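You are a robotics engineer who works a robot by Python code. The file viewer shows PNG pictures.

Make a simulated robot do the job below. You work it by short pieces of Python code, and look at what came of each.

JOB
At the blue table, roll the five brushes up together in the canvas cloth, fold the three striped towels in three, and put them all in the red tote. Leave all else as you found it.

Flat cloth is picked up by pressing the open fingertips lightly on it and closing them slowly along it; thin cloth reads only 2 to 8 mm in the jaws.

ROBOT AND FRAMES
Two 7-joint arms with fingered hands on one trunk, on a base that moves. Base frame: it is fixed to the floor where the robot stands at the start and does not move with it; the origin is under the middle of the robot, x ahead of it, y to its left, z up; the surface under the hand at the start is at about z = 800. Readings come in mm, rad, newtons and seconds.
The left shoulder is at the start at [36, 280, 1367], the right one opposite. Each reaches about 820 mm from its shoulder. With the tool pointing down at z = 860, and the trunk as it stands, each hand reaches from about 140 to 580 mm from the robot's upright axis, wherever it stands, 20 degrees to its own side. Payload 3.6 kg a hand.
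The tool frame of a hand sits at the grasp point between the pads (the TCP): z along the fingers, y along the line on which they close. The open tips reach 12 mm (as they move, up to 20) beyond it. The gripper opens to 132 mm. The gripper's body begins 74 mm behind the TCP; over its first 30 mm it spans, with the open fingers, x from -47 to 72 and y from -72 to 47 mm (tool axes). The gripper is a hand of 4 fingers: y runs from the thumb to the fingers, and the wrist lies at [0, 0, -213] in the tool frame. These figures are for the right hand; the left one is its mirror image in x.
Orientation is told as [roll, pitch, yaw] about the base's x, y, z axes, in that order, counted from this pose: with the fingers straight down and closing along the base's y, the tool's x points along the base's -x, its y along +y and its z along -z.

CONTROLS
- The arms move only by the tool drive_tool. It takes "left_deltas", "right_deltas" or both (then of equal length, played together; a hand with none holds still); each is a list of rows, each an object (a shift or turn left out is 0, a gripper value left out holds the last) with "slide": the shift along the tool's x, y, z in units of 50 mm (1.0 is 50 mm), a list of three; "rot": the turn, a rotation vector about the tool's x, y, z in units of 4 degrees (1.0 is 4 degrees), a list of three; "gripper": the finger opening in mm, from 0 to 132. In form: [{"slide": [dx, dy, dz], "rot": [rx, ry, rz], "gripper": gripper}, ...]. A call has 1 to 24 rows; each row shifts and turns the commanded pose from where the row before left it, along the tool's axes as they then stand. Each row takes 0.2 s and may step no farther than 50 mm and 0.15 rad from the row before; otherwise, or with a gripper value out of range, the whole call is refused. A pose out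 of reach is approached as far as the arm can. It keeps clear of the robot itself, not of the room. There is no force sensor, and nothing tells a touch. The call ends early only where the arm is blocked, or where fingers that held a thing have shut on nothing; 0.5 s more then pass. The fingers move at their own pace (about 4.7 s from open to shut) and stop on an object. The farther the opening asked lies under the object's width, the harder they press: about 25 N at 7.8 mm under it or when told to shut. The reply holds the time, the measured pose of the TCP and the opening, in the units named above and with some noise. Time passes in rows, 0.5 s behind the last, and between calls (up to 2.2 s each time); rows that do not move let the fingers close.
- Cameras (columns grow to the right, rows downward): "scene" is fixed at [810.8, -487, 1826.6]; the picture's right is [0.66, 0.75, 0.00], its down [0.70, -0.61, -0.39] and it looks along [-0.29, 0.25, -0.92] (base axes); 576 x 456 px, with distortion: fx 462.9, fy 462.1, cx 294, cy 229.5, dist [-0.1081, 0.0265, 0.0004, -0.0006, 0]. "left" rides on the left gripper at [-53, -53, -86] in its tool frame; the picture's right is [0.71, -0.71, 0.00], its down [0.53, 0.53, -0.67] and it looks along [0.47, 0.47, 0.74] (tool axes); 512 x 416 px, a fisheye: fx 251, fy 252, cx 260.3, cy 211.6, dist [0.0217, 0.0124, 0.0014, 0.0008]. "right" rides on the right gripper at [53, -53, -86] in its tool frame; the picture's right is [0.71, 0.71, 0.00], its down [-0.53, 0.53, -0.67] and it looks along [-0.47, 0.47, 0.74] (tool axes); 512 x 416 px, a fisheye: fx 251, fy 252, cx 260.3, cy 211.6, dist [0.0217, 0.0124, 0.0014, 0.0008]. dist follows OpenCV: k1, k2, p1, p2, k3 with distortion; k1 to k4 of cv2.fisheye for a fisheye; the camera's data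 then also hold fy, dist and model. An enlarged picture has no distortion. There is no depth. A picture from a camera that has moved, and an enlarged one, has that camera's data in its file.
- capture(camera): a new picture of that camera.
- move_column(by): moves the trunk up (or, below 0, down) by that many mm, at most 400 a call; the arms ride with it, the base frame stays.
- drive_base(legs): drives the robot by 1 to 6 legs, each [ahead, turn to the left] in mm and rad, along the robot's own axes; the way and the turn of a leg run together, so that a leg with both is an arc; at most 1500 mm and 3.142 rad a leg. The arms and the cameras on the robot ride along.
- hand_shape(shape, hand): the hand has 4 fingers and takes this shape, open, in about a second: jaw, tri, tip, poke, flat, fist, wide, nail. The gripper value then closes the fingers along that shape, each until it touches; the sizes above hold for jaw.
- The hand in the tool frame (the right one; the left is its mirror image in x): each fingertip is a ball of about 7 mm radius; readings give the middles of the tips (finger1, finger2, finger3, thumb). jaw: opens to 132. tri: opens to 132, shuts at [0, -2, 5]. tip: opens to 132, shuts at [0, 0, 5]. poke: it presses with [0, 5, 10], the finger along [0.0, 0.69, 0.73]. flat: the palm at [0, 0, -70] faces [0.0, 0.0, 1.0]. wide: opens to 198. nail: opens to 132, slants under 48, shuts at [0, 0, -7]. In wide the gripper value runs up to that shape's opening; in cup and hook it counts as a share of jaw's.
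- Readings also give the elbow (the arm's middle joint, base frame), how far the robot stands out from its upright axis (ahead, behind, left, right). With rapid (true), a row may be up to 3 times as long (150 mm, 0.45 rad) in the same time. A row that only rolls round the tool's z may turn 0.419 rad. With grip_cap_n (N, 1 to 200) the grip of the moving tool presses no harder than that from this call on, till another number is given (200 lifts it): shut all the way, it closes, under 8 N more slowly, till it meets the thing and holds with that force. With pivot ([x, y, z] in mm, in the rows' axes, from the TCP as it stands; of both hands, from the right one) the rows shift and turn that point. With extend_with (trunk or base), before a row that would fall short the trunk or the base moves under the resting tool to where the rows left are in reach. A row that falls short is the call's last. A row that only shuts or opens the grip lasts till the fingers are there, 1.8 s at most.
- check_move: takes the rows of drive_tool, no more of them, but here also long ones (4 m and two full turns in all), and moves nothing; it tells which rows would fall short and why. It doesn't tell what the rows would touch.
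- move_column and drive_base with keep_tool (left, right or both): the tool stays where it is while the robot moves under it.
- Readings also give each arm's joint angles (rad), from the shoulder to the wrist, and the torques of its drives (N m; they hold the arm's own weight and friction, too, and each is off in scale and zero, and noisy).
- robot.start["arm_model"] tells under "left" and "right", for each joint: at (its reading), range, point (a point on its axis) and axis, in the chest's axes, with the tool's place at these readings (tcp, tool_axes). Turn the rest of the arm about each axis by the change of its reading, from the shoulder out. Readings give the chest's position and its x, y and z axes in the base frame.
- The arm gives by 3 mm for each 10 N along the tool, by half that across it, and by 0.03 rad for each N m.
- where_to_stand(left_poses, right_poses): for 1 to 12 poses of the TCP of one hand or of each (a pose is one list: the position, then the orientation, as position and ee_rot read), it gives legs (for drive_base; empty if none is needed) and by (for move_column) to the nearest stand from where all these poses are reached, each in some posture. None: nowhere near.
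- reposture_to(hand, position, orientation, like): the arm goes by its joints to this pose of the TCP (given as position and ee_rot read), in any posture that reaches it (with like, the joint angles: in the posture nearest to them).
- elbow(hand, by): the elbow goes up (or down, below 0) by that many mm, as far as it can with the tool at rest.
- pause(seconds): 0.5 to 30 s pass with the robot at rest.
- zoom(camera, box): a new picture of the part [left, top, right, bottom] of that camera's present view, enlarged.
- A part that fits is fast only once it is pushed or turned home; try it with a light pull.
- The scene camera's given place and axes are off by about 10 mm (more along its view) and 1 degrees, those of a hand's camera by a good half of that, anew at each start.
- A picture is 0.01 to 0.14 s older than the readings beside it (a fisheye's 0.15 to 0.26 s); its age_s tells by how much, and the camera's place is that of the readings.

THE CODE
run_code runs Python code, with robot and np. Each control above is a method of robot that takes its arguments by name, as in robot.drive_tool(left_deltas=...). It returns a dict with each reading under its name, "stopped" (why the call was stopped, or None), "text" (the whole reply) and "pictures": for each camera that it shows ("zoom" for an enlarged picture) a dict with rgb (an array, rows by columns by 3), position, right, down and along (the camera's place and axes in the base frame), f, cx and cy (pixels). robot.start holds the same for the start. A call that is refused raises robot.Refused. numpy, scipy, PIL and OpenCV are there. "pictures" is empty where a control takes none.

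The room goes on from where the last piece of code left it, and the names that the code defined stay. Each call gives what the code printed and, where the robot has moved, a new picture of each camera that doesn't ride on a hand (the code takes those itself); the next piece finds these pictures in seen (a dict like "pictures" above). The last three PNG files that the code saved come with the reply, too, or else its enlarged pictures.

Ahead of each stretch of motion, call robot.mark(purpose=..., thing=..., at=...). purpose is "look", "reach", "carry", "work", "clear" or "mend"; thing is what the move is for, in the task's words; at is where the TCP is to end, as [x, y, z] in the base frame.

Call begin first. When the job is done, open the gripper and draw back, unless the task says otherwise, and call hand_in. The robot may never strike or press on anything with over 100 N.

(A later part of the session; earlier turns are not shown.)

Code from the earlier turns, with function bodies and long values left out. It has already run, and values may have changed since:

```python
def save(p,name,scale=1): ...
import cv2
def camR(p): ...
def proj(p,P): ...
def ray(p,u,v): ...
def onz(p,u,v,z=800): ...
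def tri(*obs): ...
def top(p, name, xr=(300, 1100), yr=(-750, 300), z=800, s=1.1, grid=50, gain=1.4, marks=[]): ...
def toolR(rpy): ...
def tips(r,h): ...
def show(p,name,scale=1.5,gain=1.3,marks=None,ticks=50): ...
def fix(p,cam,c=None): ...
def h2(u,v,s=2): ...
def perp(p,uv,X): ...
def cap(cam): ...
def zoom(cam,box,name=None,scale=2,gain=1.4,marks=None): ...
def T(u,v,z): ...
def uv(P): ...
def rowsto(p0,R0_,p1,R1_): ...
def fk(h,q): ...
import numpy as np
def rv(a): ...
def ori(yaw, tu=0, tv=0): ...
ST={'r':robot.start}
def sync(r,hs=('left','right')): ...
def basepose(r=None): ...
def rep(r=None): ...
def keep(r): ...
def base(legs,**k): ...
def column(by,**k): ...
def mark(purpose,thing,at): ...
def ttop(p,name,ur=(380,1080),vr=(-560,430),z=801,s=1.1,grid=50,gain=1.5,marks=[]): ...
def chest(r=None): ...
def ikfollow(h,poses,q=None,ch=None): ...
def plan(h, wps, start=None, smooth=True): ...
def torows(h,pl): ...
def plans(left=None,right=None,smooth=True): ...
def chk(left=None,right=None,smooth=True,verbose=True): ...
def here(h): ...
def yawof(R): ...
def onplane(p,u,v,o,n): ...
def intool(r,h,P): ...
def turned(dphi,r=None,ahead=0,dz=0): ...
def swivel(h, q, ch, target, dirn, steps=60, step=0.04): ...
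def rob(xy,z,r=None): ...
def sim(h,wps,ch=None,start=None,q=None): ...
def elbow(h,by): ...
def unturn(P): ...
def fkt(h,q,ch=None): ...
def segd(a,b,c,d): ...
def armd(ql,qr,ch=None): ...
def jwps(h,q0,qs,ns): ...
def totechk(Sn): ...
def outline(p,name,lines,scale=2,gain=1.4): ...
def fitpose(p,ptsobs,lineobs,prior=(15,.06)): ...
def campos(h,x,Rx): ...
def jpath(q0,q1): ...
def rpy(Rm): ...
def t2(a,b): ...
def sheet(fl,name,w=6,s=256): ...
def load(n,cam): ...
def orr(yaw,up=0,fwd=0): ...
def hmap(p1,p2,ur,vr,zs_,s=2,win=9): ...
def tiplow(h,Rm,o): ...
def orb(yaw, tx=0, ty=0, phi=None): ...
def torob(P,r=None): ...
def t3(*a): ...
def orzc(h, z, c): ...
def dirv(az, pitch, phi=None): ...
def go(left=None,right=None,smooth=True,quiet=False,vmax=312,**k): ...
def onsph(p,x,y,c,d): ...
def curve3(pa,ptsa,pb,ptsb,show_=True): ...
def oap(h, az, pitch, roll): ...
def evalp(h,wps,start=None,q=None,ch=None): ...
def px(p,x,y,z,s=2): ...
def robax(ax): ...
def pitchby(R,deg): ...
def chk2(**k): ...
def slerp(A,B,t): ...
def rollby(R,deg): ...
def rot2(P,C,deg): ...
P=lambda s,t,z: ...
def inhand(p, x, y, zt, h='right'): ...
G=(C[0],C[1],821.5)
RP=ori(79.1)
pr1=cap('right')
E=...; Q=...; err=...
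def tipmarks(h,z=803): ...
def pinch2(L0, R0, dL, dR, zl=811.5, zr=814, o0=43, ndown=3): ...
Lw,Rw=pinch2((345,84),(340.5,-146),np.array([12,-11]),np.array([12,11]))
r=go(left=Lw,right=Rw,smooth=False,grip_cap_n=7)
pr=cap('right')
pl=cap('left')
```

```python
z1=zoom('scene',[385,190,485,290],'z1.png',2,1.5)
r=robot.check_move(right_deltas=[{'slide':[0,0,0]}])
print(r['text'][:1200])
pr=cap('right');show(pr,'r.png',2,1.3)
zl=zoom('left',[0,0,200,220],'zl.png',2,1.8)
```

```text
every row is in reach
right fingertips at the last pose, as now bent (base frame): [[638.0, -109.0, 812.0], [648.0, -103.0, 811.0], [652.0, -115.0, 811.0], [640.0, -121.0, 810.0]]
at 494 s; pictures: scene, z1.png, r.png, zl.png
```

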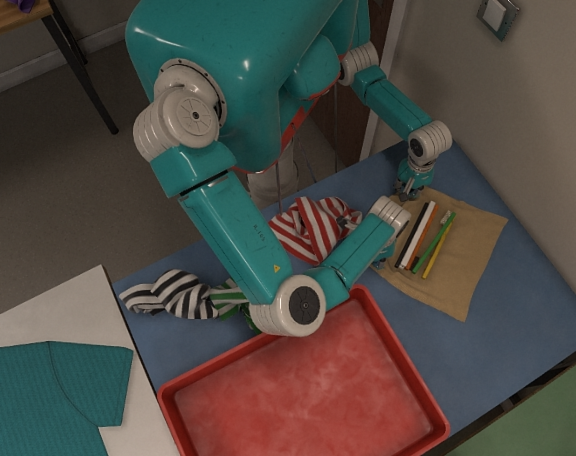

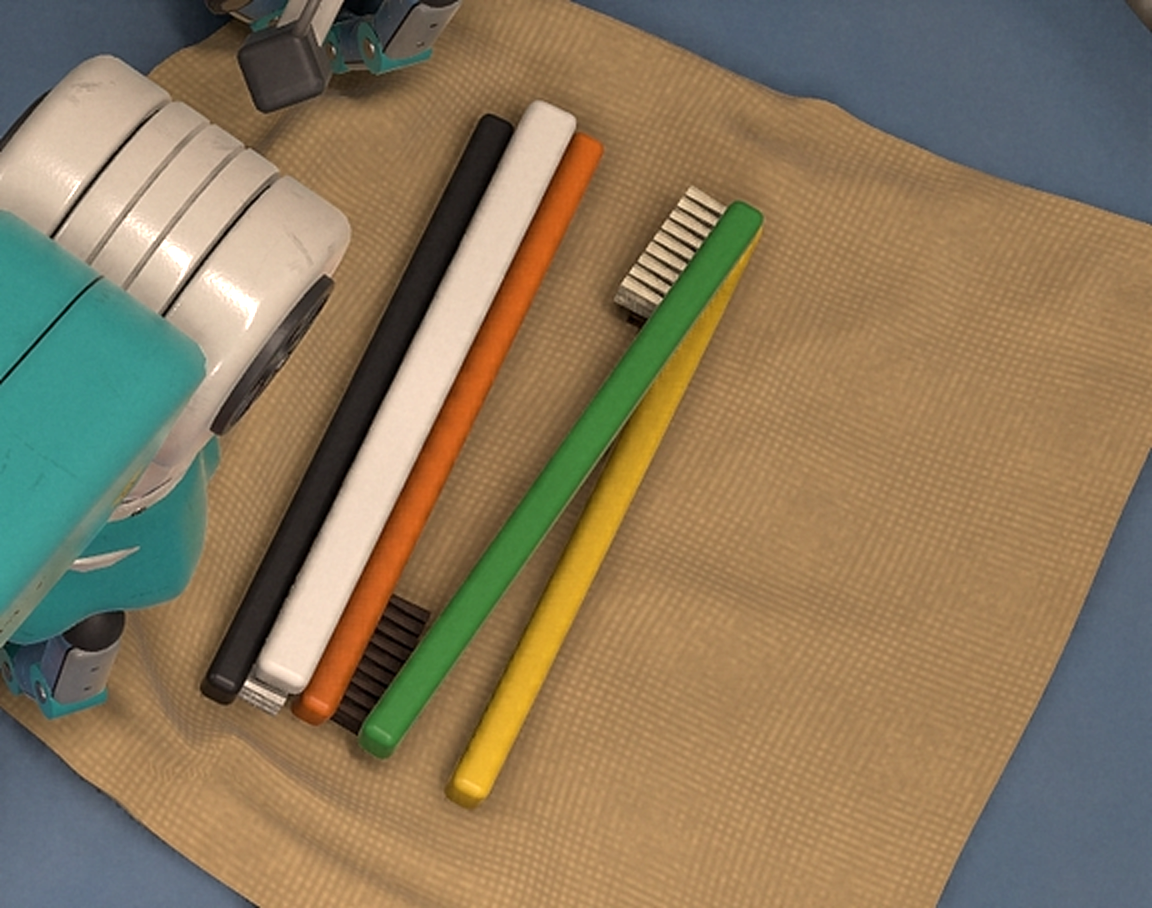

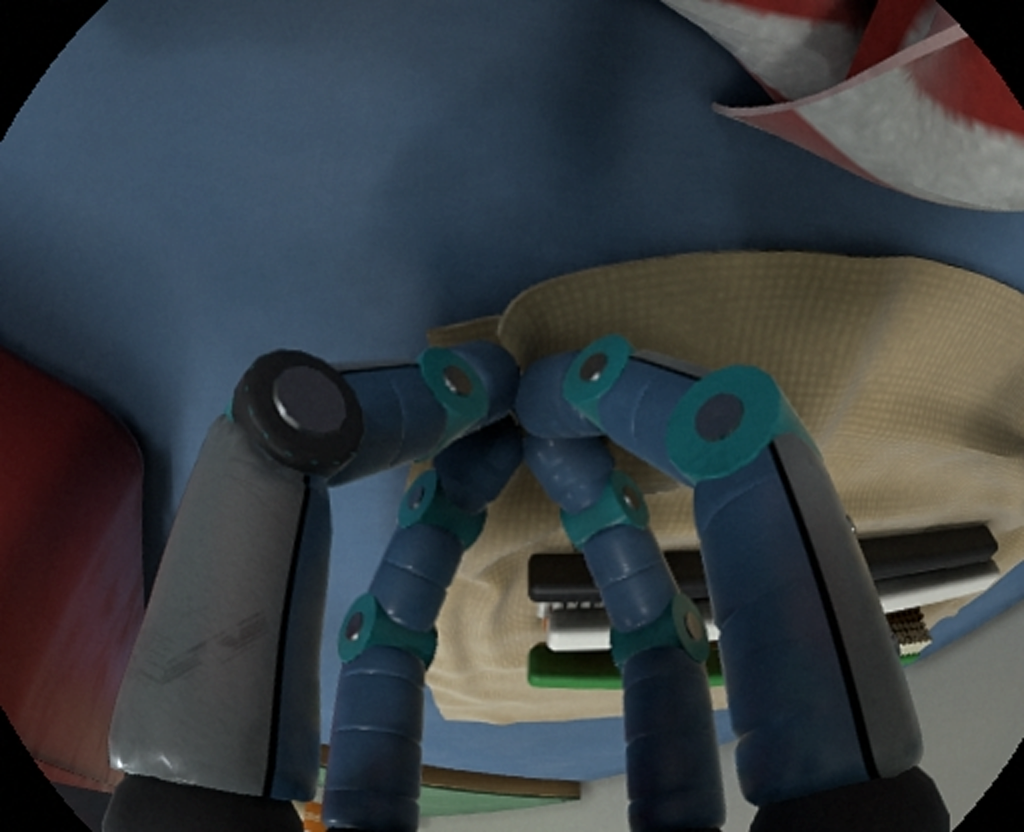

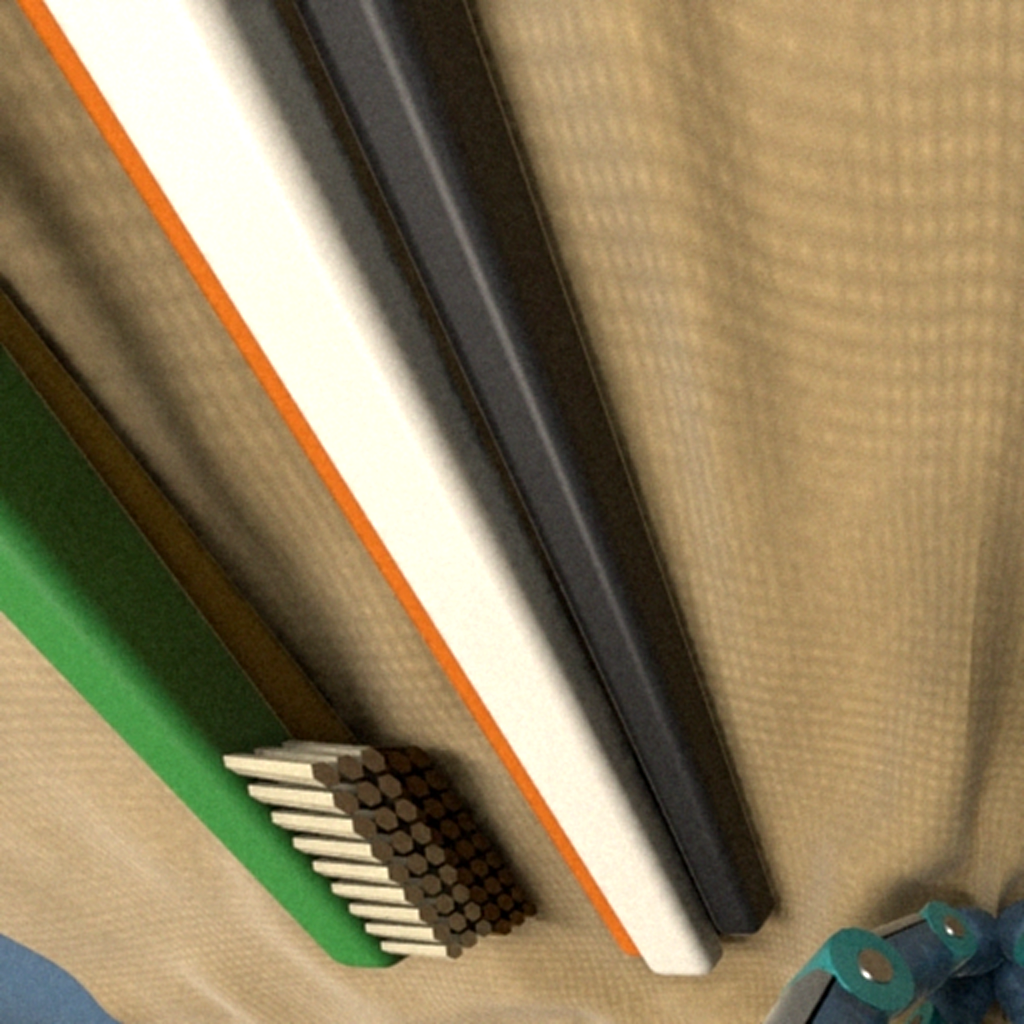

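```python
t3((z1,376,745),(pr,530,676))
t3((z1,220,688),(pr,529,585))
t3((z1,280,678),(pr,549,640))
for nm,(a,b,z) in dict(black=((497,120),(220,688),817),orange=((588,138),(315,708),817),yellow=((752,232),(468,790),817),green=((745,208),(378,742),831)).items():
    print(nm,np.round(torob(px(z1,*a,z)),1),np.round(torob(px(z1,*b,z)),1))
print(ST['r']['right_fingertips'],ST['r']['left_fingertips'])
```

```text
uv [738.  89. 826.] rob [ 458. -131.  826.] [0.0, 0.0]
uv [704.  66. 813.] rob [ 417. -131.  813.] [0.8, 0.8]
uv [711.  78. 825.] rob [ 429. -126.  825.] [0.3, 0.3]
black [418.3  56.3 817. ] [ 416.6 -131.8  817. ]
orange [442.5  63.  817. ] [ 440.5 -125.1  817. ]
yellow [492.4  57.4 817. ] [ 484. -127.  817.]
green [486.5  55.1 831. ] [ 457.3 -131.6  831. ]
[[6.7, 0.5, 1.0], [-0.6, 8.1, 2.5], [-8.7, 0.8, 1.7], [0.3, -11.7, 2.6]] [[-8.8, 0.6, 5.3], [-1.0, 8.9, 5.2], [9.9, 0.4, 6.8], [0.6, -9.7, 5.6]]
at 494 s; pictures: none, as the robot has not moved
```

```python
Rw=[(rob((352,-135),817),None,1,0),(None,None,1,30),(rob((356,-130),850),None,3,132),(rob((452,-58),868),orb(46),15,132)]
Lw=[(rob((357,73),818),None,1),(None,None,19)]
c=chk2(left=Lw,right=Rw+[(rob((452,-58),818),None,3)]) if False else chk2(right=Rw+[(rob((452,-58),818),None,3)]);print(c)
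mark('mend','five brushes',rob((452,-58),818))
r=go(left=Lw,right=Rw)
pr=cap('right');show(pr,'r.png',2,1.3,marks=tipmarks('right',810))
pl=cap('left');show(pl,'l.png',2,1.5)
z1=zoom('scene',[345,160,495,310],'z1.png',2,1.5)
```

```text
['every row is in reach']
t 498.7 stopped None base [283.1 -49.8  32.9] chest [ 287.  -49. 1290.] out [510.0, 260.0, 350.0, 370.0]
  left [544.8 205.1 817.5] err [ 1.6 -0.4 -0.5] 0.006 open 0.0 elbow [257. 201. 997.] q [ 0.23 -0.12 -0.48  1.55  0.   -1.79  1.35]
  right [695.7 148.7 868.1] err [1.6 1.5 0.1] 0.005 open 131.6 elbow [ 726. -118. 1194.] q [ 1.21  0.35 -1.54  1.27  1.33 -1.2  -1.16]
at 499 s; pictures: scene, r.png, l.png, z1.png
```

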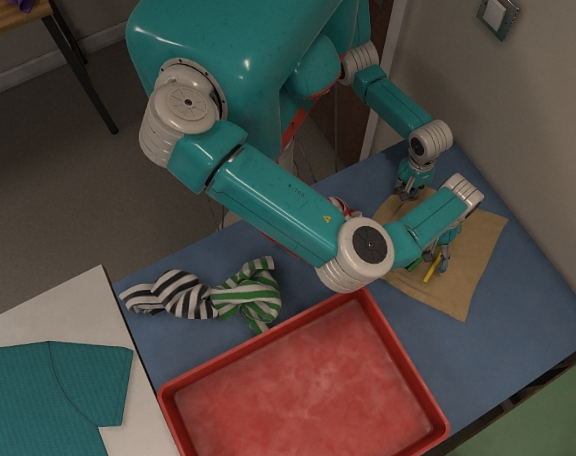

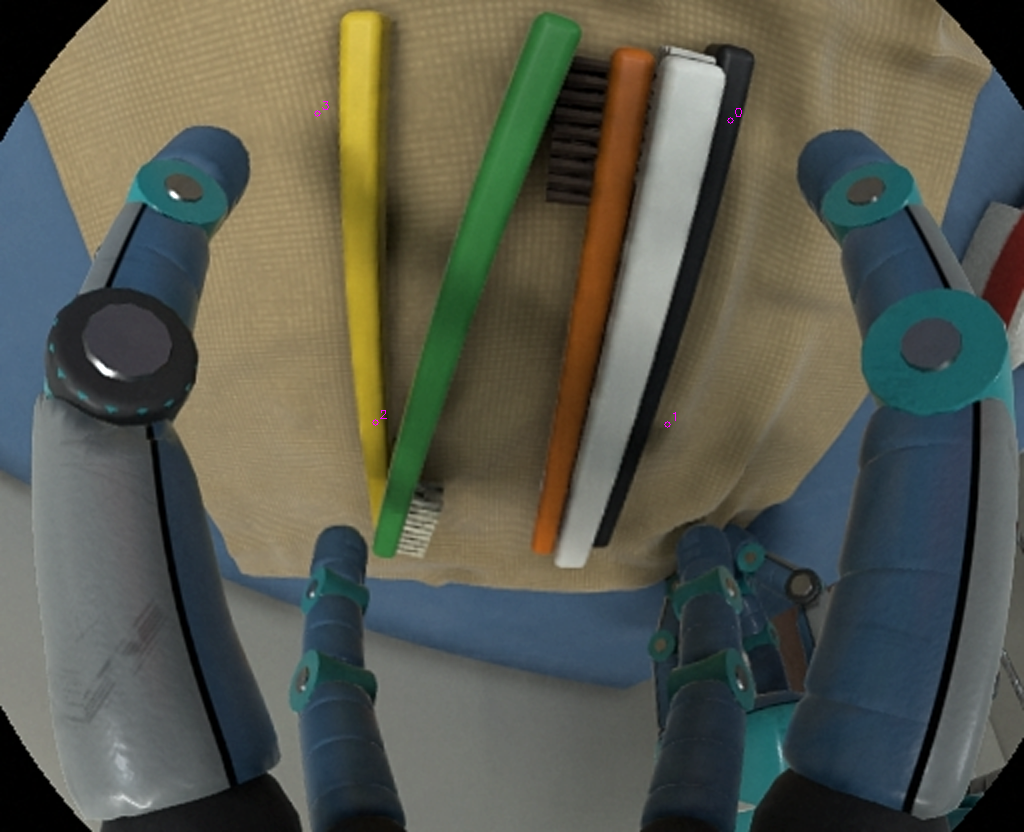

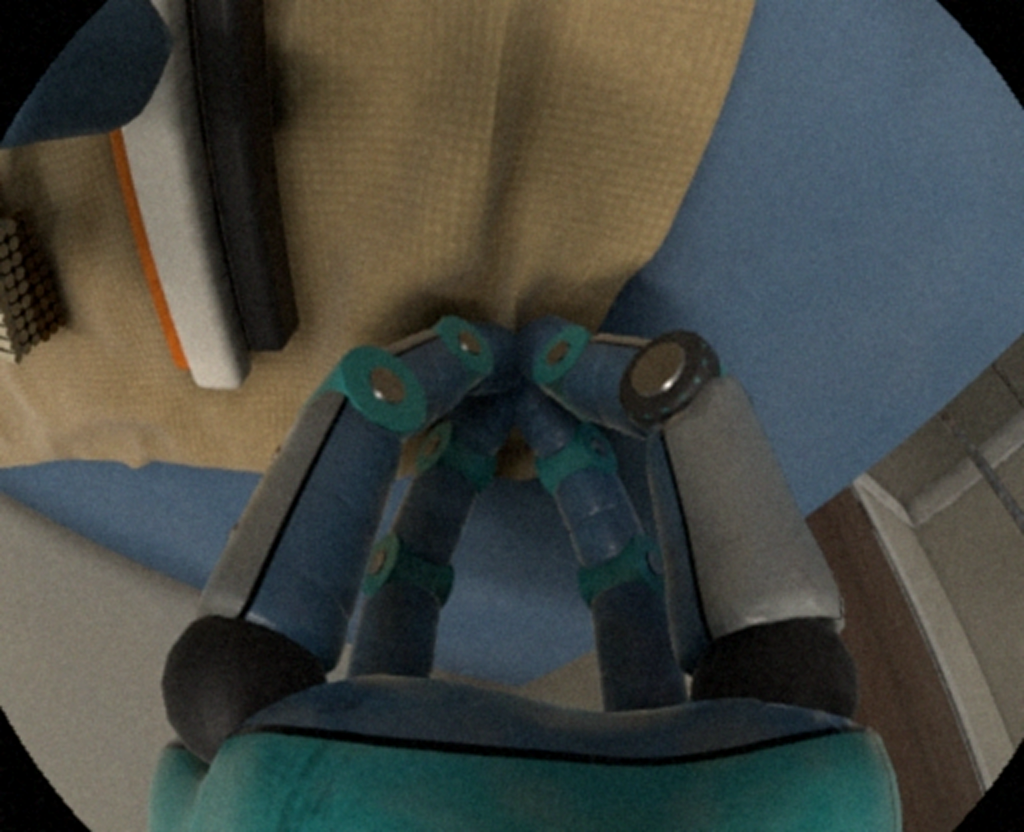

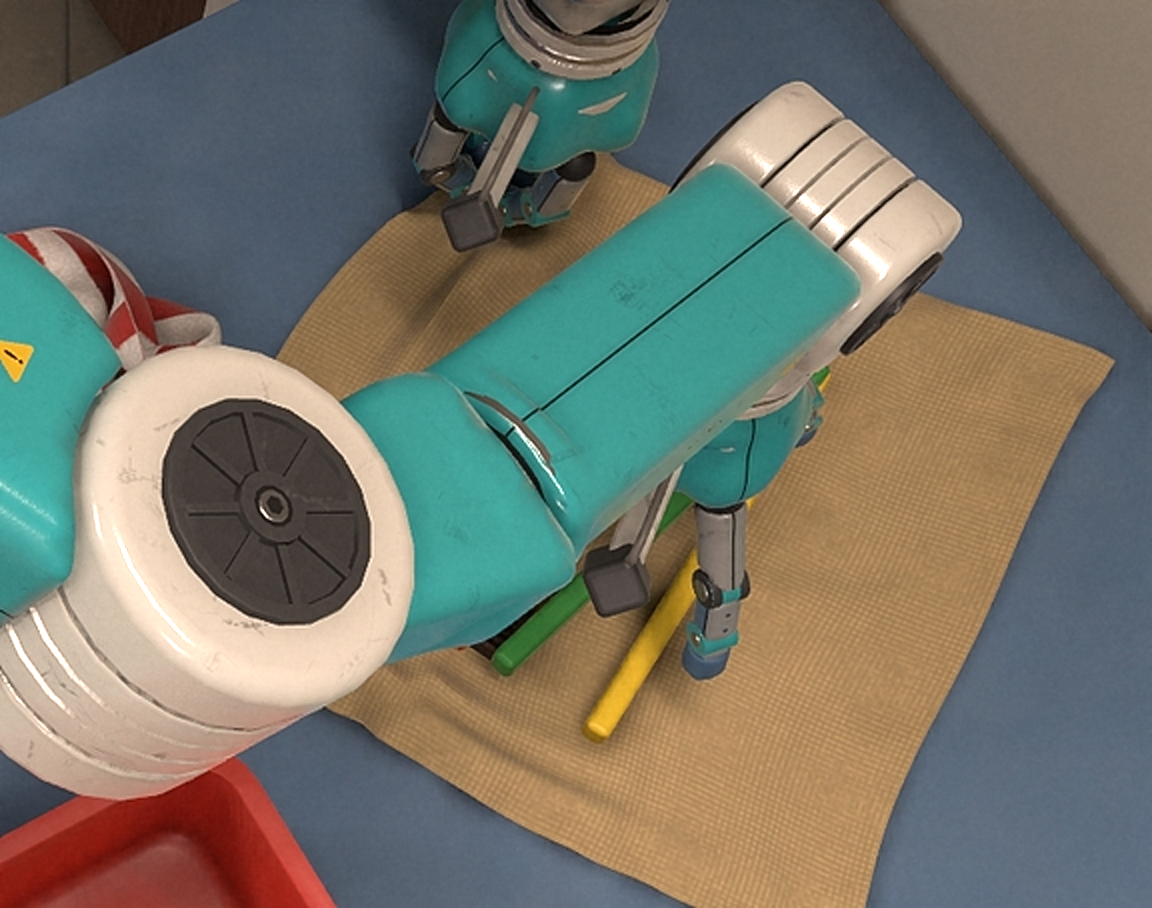

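```python
def findb(p,col,z,name=None):
    im=np.asarray(p['rgb']).astype('uint8');hsv=cv2.cvtColor(im,cv2.COLOR_RGB2HSV).astype(int)
    H,Sa,Va=hsv[...,0],hsv[...,1],hsv[...,2]
    m={'green':(H>45)&(H<72)&(Sa>90)&(Va>45),'yellow':(H>21)&(H<32)&(Sa>170)&(Va>70),'orange':(H>6)&(H<17)&(Sa>180)&(Va>70)}[col].astype('uint8')
    nl,lab,st,_=cv2.connectedComponentsWithStats(m)
    k=1+np.argmax(st[1:,4]);ys,xs=np.nonzero(lab==k)
    pts=[]
    for y in np.unique(ys)[::3]:
        xx=xs[ys==y];pts.append(torob(onz(p,(xx.min()+xx.max())/2,y,z))[:2])
    pts=np.array(pts);c=np.polyfit(pts[:,1],pts[:,0],1)
    return c,pts[:,1].min(),pts[:,1].max()
pr=cap('right');show(pr,'r0.png',2,1.3)
c,y0,y1=findb(pr,'green',827);print('green',c,y0,y1,'yellow',findb(pr,'yellow',815))
yg=-62;az=np.degrees(np.arctan2(1,c[0]));xg=np.polyval(c,yg)+3
print(xg,az)
assert 455<xg<500 and 60<az<90
mark('mend','green brush',rob((xg,yg),830))
r=go(right=[(rob((xg,yg),852),pitchby(orb(az-46),-5),14,46)])
pr=cap('right');show(pr,'r.png',2,1.3,marks=tipmarks('right',822))
print('green',findb(pr,'green',827),'yellow',findb(pr,'yellow',815))
```

```text
green [  0.329 491.499] -129.4074019267211 51.66827558672179 yellow (array([  0.11, 505.71]), np.float64(-131.4531685357585), np.float64(38.98207197429546))
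474.07876991925485 71.77042109798523
t 502.0 stopped None base [283.1 -49.8  32.9] chest [ 287.  -49. 1290.] out [530.0, 260.0, 350.0, 370.0]
  left [544.9 205.1 817.5] err [ 1.7 -0.4 -0.5] 0.006 open 0.0 elbow [257. 201. 997.] q [ 0.23 -0.12 -0.48  1.55  0.   -1.79  1.35]
  right [715.5 157.6 851.2] err [ 0.8  1.9 -0.8] 0.009 open 46.3 elbow [ 721. -118. 1180.] q [ 1.17  0.32 -1.52  1.22  1.21 -1.15 -0.81]
green (array([  0.421, 495.873]), np.float64(-125.76656368931894), np.float64(-12.016349853659904)) yellow (array([  0.186, 510.512]), np.float64(-136.4866673119025), np.float64(40.86397573348945))
at 502 s; pictures: scene, r0.png, r.png
```

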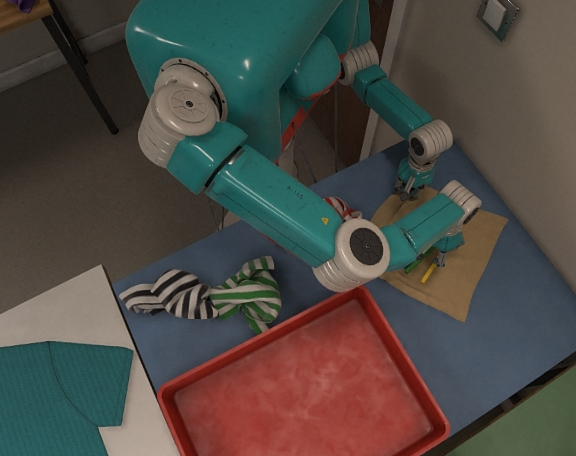

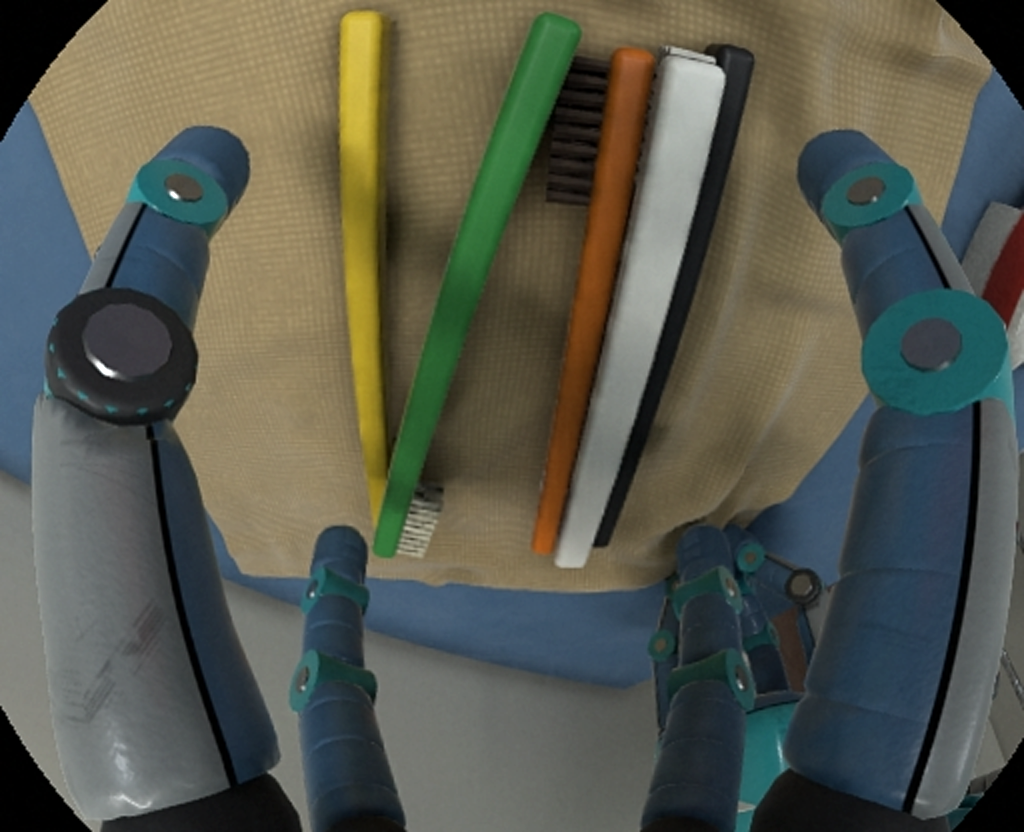

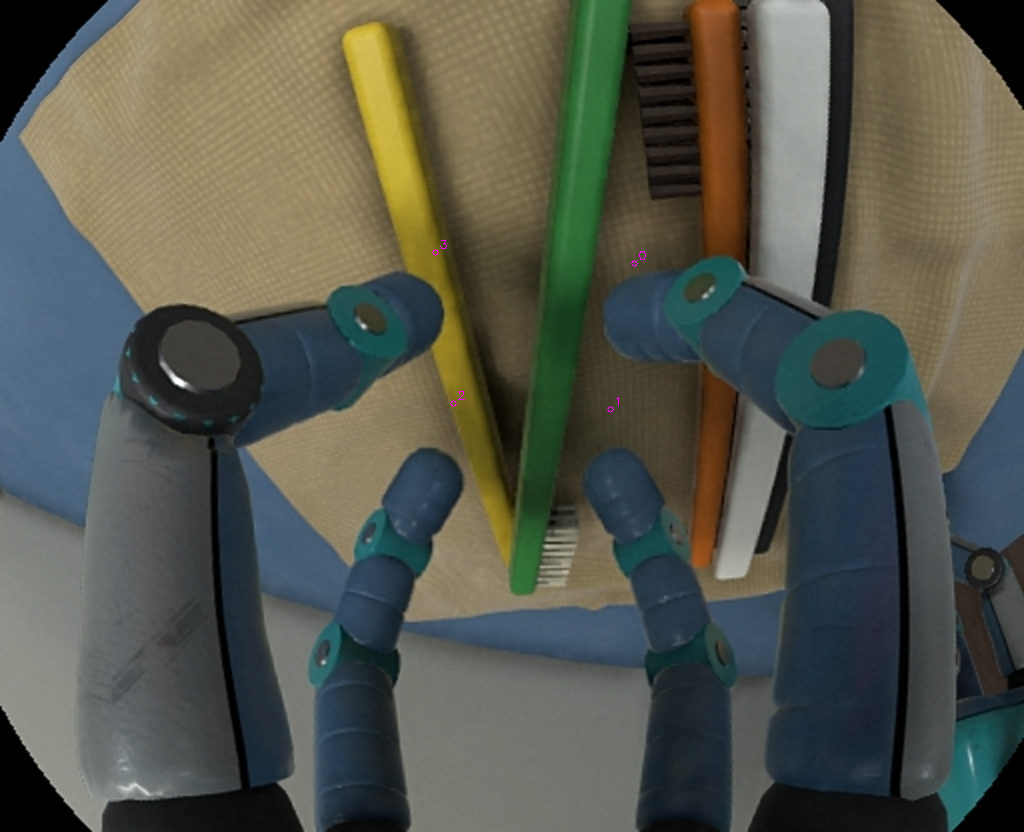

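```python
mark('mend','green brush',rob((428,-60),841))
Rg=pitchby(orb(68.5-45),-4)
r=go(right=[(rob((469.5,-62),831.5),Rg,3,38),(None,None,1,0)],grip_cap_n=9)
pr=cap('right');show(pr,'r0.png',2,1.3)
if 10<r['right_opening']<22:
    r=go(right=[(rob((468,-62),852),Rg,3),(rob((428,-60),856),orb(45),7)])
    pr=cap('right');show(pr,'r.png',2,1.3)
    pl=cap('left');show(pl,'l.png',2,1.5)
    print('yellow',findb(pr,'yellow',815))
```

```text
t 505.0 stopped None base [283.1 -49.8  32.9] chest [ 287.  -49. 1290.] out [510.0, 260.0, 350.0, 360.0]
  left [544.8 205.2 817.5] err [ 1.6 -0.3 -0.5] 0.006 open 0.0 elbow [257. 201. 997.] q [ 0.23 -0.12 -0.48  1.55  0.   -1.79  1.35]
  right [711.8 155.3 830.7] err [ 0.8  2.  -0.8] 0.005 open 14.6 elbow [ 713. -116. 1168.] q [ 1.13  0.29 -1.53  1.15  1.2  -1.13 -0.8 ]
t 507.6 stopped None base [283.1 -49.8  32.9] chest [ 287.  -49. 1289.] out [470.0, 260.0, 350.0, 380.0]
  left [544.9 205.1 817.5] err [ 1.7 -0.4 -0.5] 0.006 open 0.0 elbow [257. 201. 996.] q [ 0.23 -0.12 -0.48  1.55  0.   -1.8   1.35]
  right [676.5 133.8 855.5] err [ 1.5  1.4 -0.5] 0.004 open 14.0 elbow [ 729. -126. 1186.] q [ 1.18  0.37 -1.56  1.37  1.27 -1.18 -1.05]
yellow (array([  0.182, 501.282]), np.float64(-136.56052346062637), np.float64(-51.78743903795854))
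at 508 s; pictures: scene, r0.png, r.png, l.png
```

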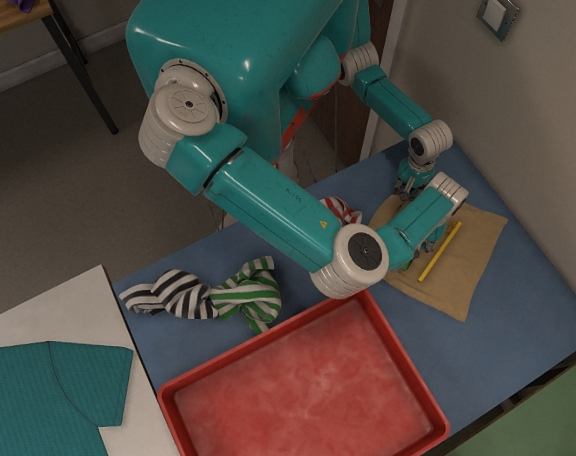

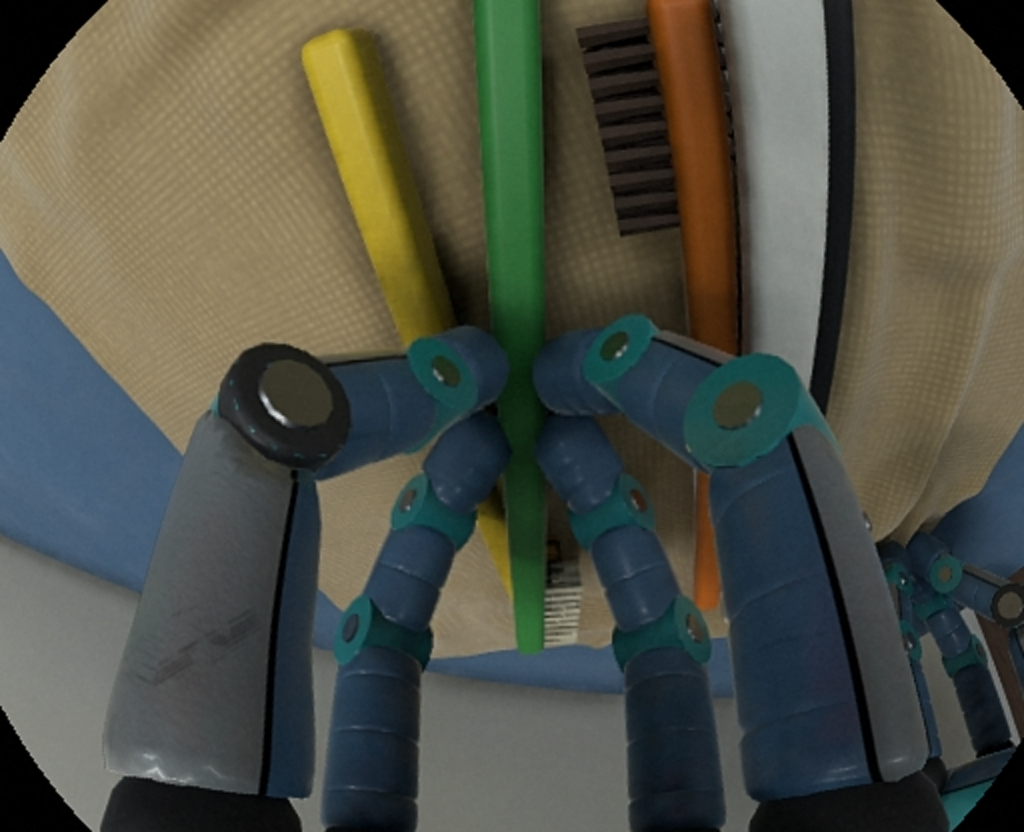

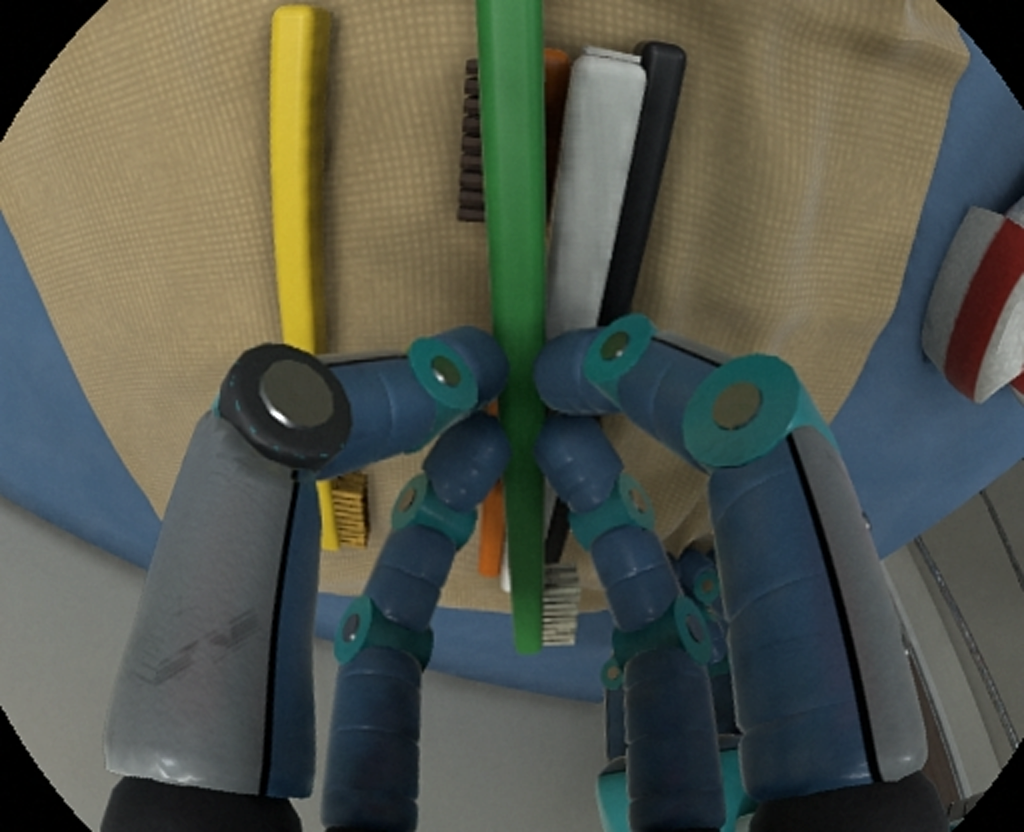

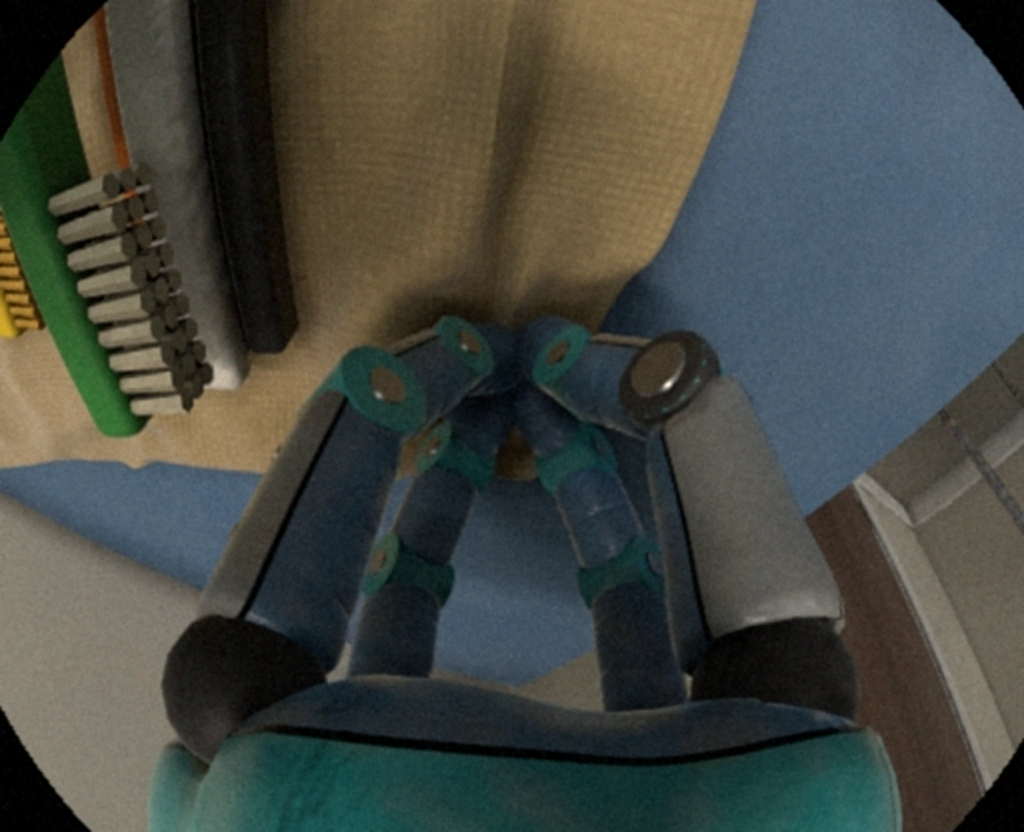

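```python
pr=cap('right');show(pr,'r.png',2,1.3)
for nm,x,y,z in [('yR',298,10,817),('yL',330,547,817),('oR',552,52,817),('oL',490,572,817),('wR',612,60,826),('w',575,320,826),('bR',662,45,817),('bL',553,560,817),('corner',968,40,803),('near',895,310,803)]:
    print(nm,np.round(torob(px(pr,x,y,z)),1))
z1=zoom('scene',[385,190,485,290],'z1.png',2,1.5)
print(t3((pl,122,430),(pr,528,651)))
```

```text
yR [ 475.6 -135.7  817. ]
yL [508.1  42.1 817. ]
oR [ 425.4 -123.2  817. ]
oL [443.  57. 817.]
wR [ 415.  -122.4  826. ]
w [418.7 -65.9 826. ]
bR [ 403.6 -126.4  817. ]
bL [417.4  47.6 817. ]
corner [ 314.5 -148.4  803. ]
near [308.9 -63.2 803. ]
uv [613. 226. 852.] rob [427.  53. 852.] [1.7, 1.7]
[647.435  89.46  852.263]
at 508 s; pictures: r.png, z1.png
```

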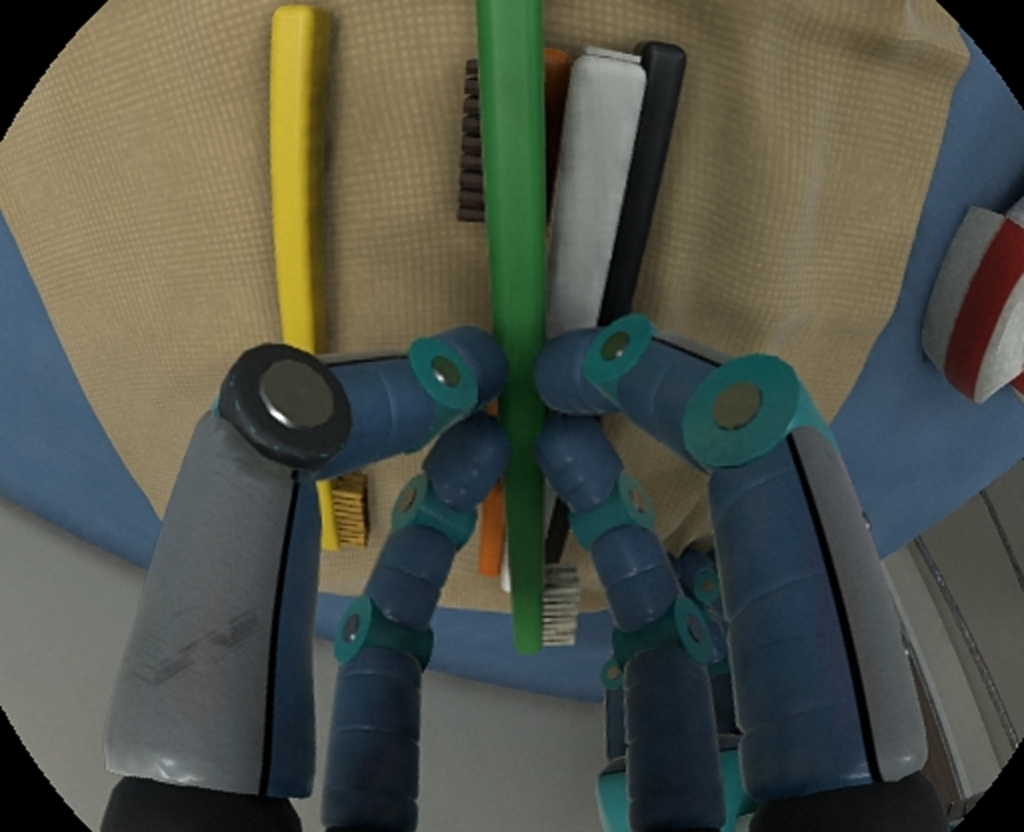

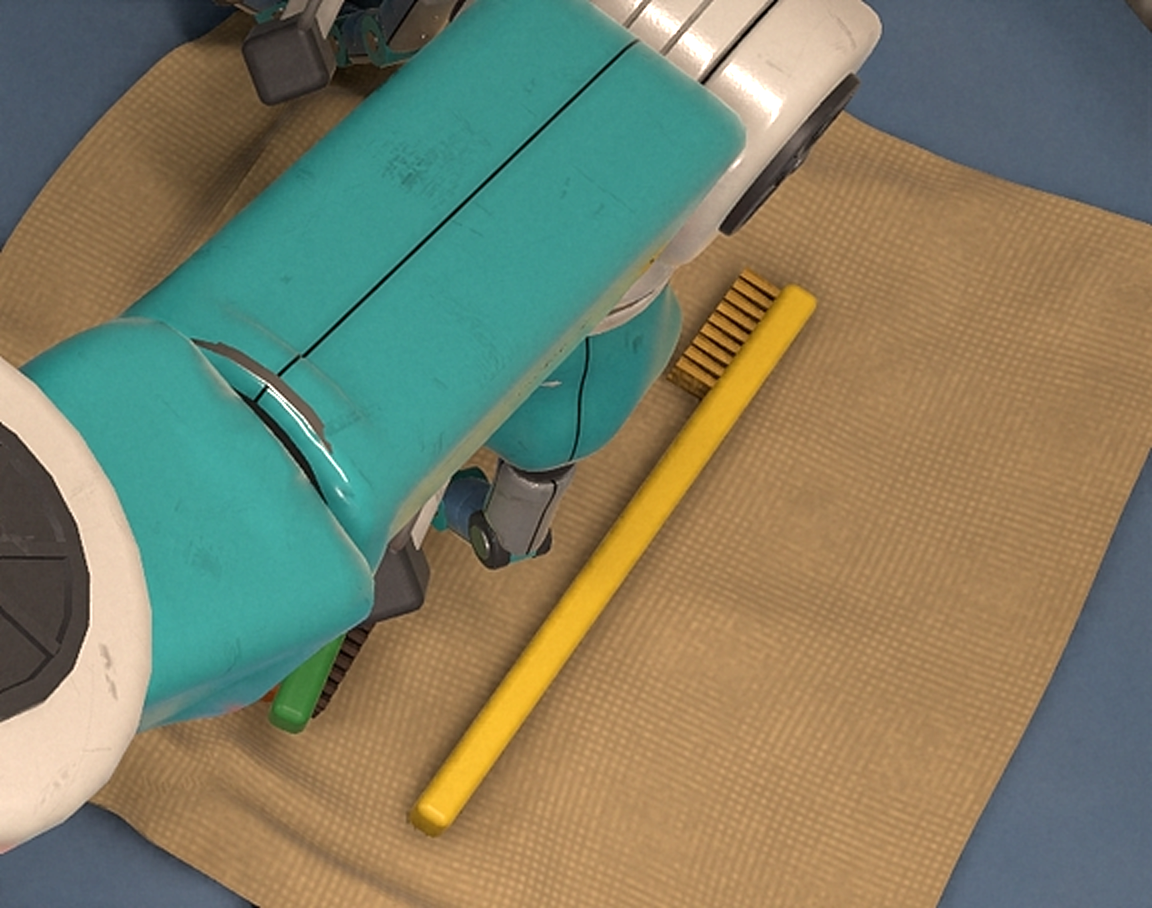

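```python
Rg=orb(84.5-45)
mark('mend','green brush',rob((454.5,-55),823))
r=go(right=[(rob((454,-56),850),Rg,4),(rob((454,-55.5),823.5),Rg,5)])
pr=cap('right');show(pr,'r0.png',2,1.3)
r=go(right=[(None,None,1,20),(rob((455,-56),850),None,3)])
pr=cap('right');show(pr,'r.png',2,1.3)
print('green',findb(pr,'green',817),'yellow',findb(pr,'yellow',815))
z1=zoom('scene',[385,190,485,290],'z1.png',2,1.5)
```

```text
t 509.9 stopped None base [283.1 -49.8  32.9] chest [ 287.  -49. 1289.] out [500.0, 260.0, 350.0, 360.0]
  left [544.8 205.1 817.5] err [ 1.6 -0.4 -0.5] 0.006 open 0.0 elbow [257. 201. 996.] q [ 0.23 -0.12 -0.48  1.55  0.   -1.8   1.35]
  right [695.4 152.2 823.7] err [1.1 1.9 0.2] 0.003 open 14.4 elbow [ 708. -109. 1165.] q [ 1.14  0.26 -1.54  1.12  1.28 -1.14 -1.11]
t 511.6 stopped None base [283.1 -49.8  32.9] chest [ 287.  -49. 1289.] out [500.0, 260.0, 350.0, 360.0]
  left [544.8 205.2 817.3] err [ 1.6 -0.3 -0.7] 0.006 open 0.0 elbow [257. 201. 996.] q [ 0.23 -0.12 -0.48  1.55  0.   -1.8   1.35]
  right [696.7 151.9 849.3] err [ 1.2  1.4 -0.7] 0.005 open 21.2 elbow [ 719. -112. 1183.] q [ 1.19  0.31 -1.55  1.21  1.31 -1.16 -1.07]
green (array([  0.074, 463.425]), np.float64(-128.64766698196166), np.float64(-34.45439252231901)) yellow (array([  0.186, 502.847]), np.float64(-132.60100918484838), np.float64(-59.20511548659123))
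at 512 s; pictures: scene, r0.png, r.png, z1.png
```

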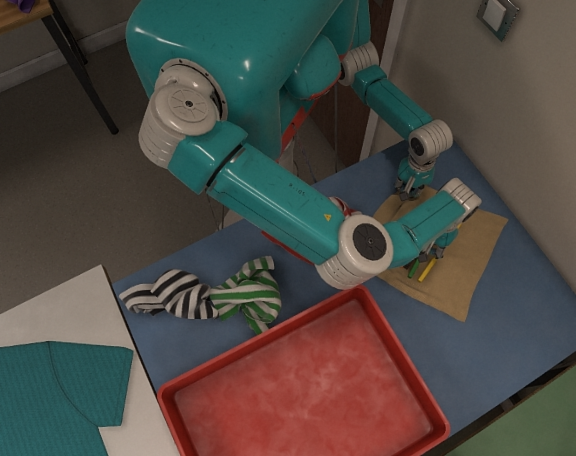

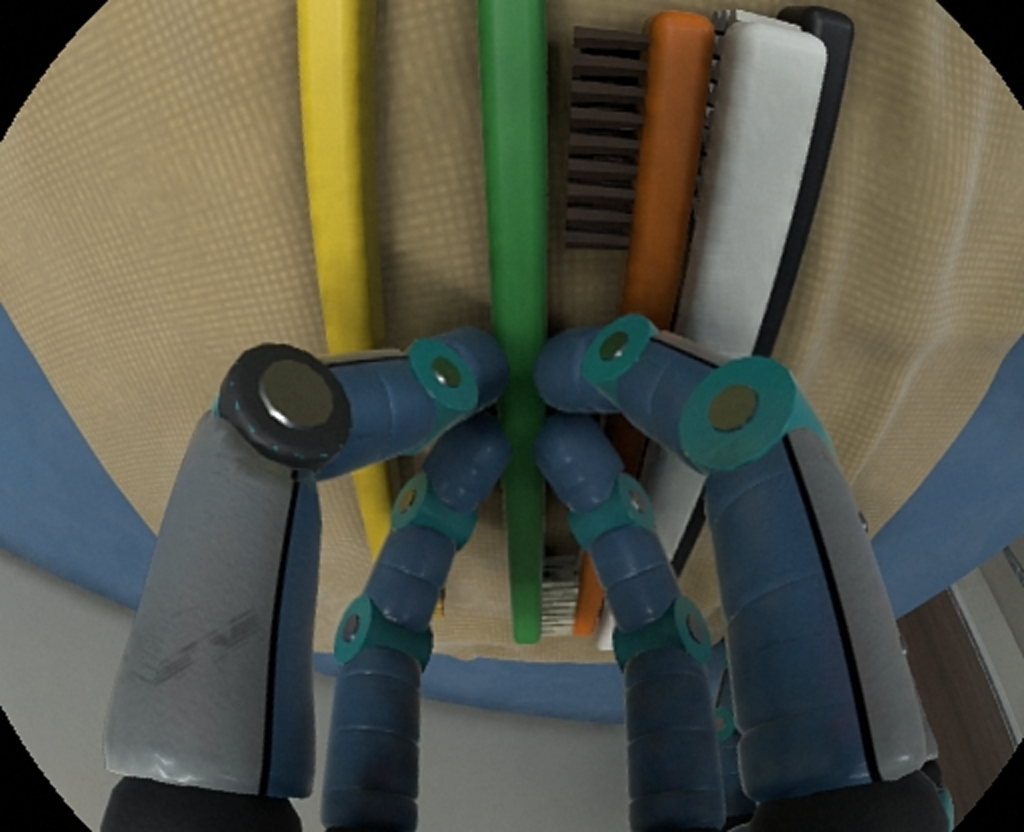

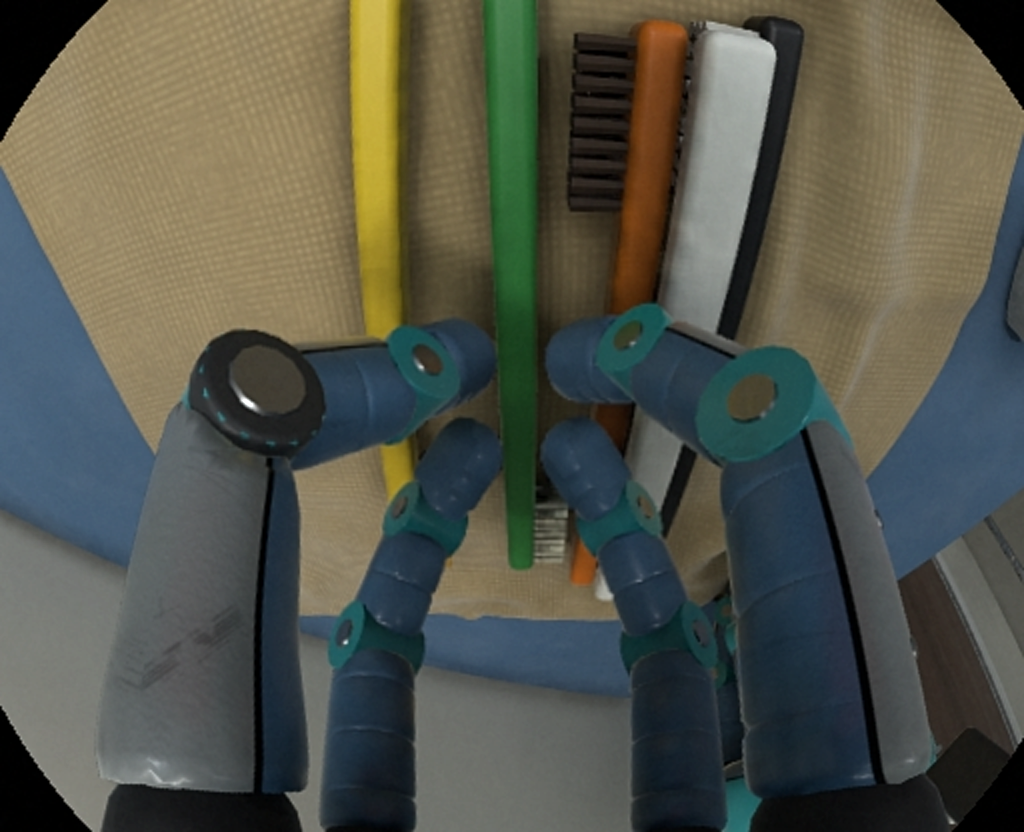

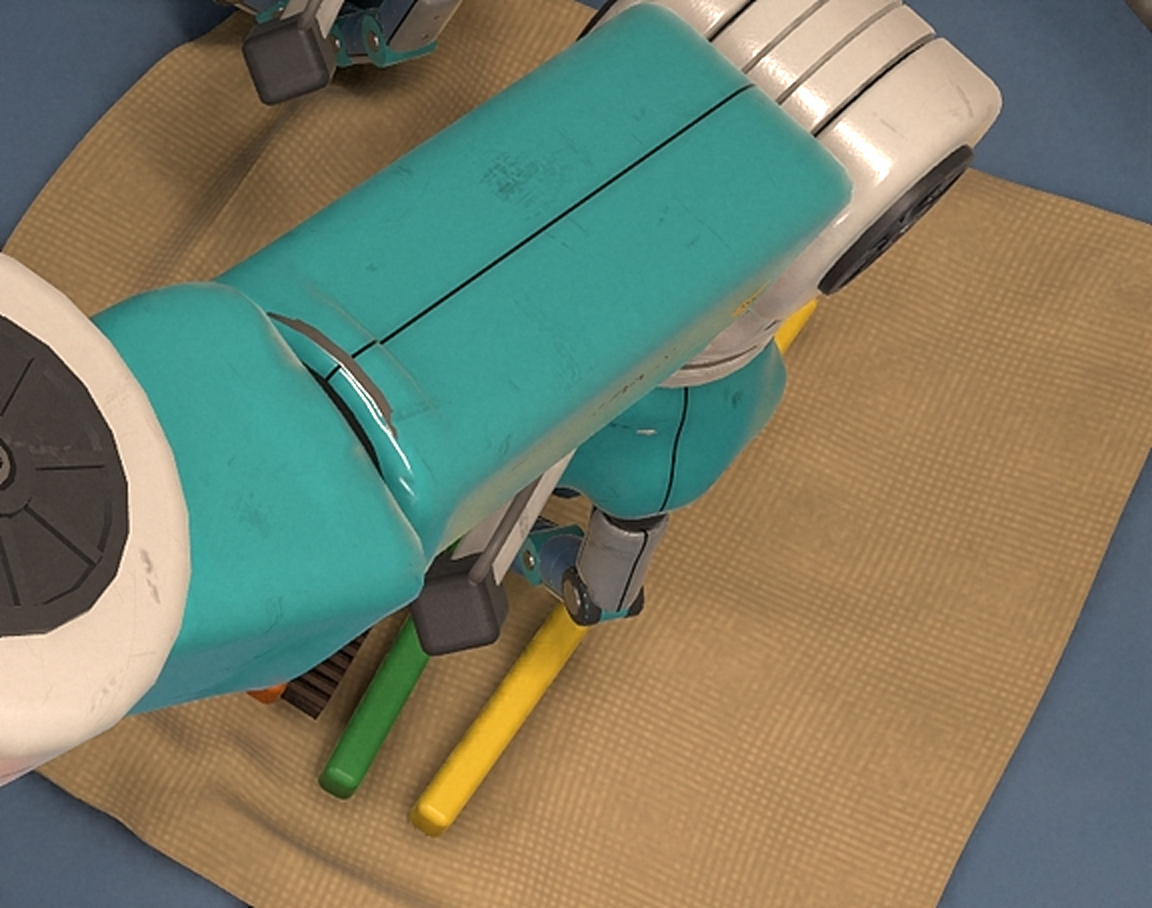

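```python
Ry=pitchby(orb(79.6-45),-3)
Rw=[(rob((487,-70),848),Ry,4,33),(rob((487,-70),817),Ry,4),(None,None,1,0)]
print(chk2(right=Rw))
mark('mend','yellow brush',Rw[1][0])
r=go(right=Rw,grip_cap_n=9)
pr=cap('right');show(pr,'r0.png',2,1.3)
if 12<r['right_opening']<20:
    mark('mend','yellow brush',rob((419,-61),840))
    r=go(right=[(rob((484,-69),856),Ry,3),(rob((418.5,-61),856),orb(85.5-45),8)])
    pr=cap('right');show(pr,'r.png',2,1.3)
    pl=cap('left');show(pl,'l.png',2,1.5)
```

```text
['every row is in reach']
t 515.1 stopped None base [283.1 -49.8  32.9] chest [ 287.  -49. 1289.] out [530.0, 260.0, 350.0, 350.0]
  left [544.8 205.2 817.5] err [ 1.6 -0.3 -0.5] 0.006 open 0.0 elbow [257. 201. 996.] q [ 0.23 -0.12 -0.48  1.55  0.   -1.8   1.35]
  right [730.8 158.3 816.9] err [ 0.8  2.2 -0.1] 0.005 open 13.1 elbow [ 704. -104. 1164.] q [ 1.14  0.25 -1.54  1.    1.28 -1.09 -1.12]
t 518.1 stopped None base [283.1 -49.8  32.9] chest [ 287.  -50. 1289.] out [460.0, 260.0, 350.0, 380.0]
  left [544.8 205.  817.5] err [ 1.7 -0.5 -0.5] 0.006 open 0.0 elbow [257. 201. 996.] q [ 0.23 -0.12 -0.48  1.55  0.   -1.8   1.35]
  right [668.5 127.8 856.2] err [1.  1.4 0.2] 0.005 open 13.1 elbow [ 731. -131. 1186.] q [ 1.18  0.38 -1.57  1.41  1.26 -1.19 -0.95]
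at 518 s; pictures: scene, r0.png, r.png, l.png
```

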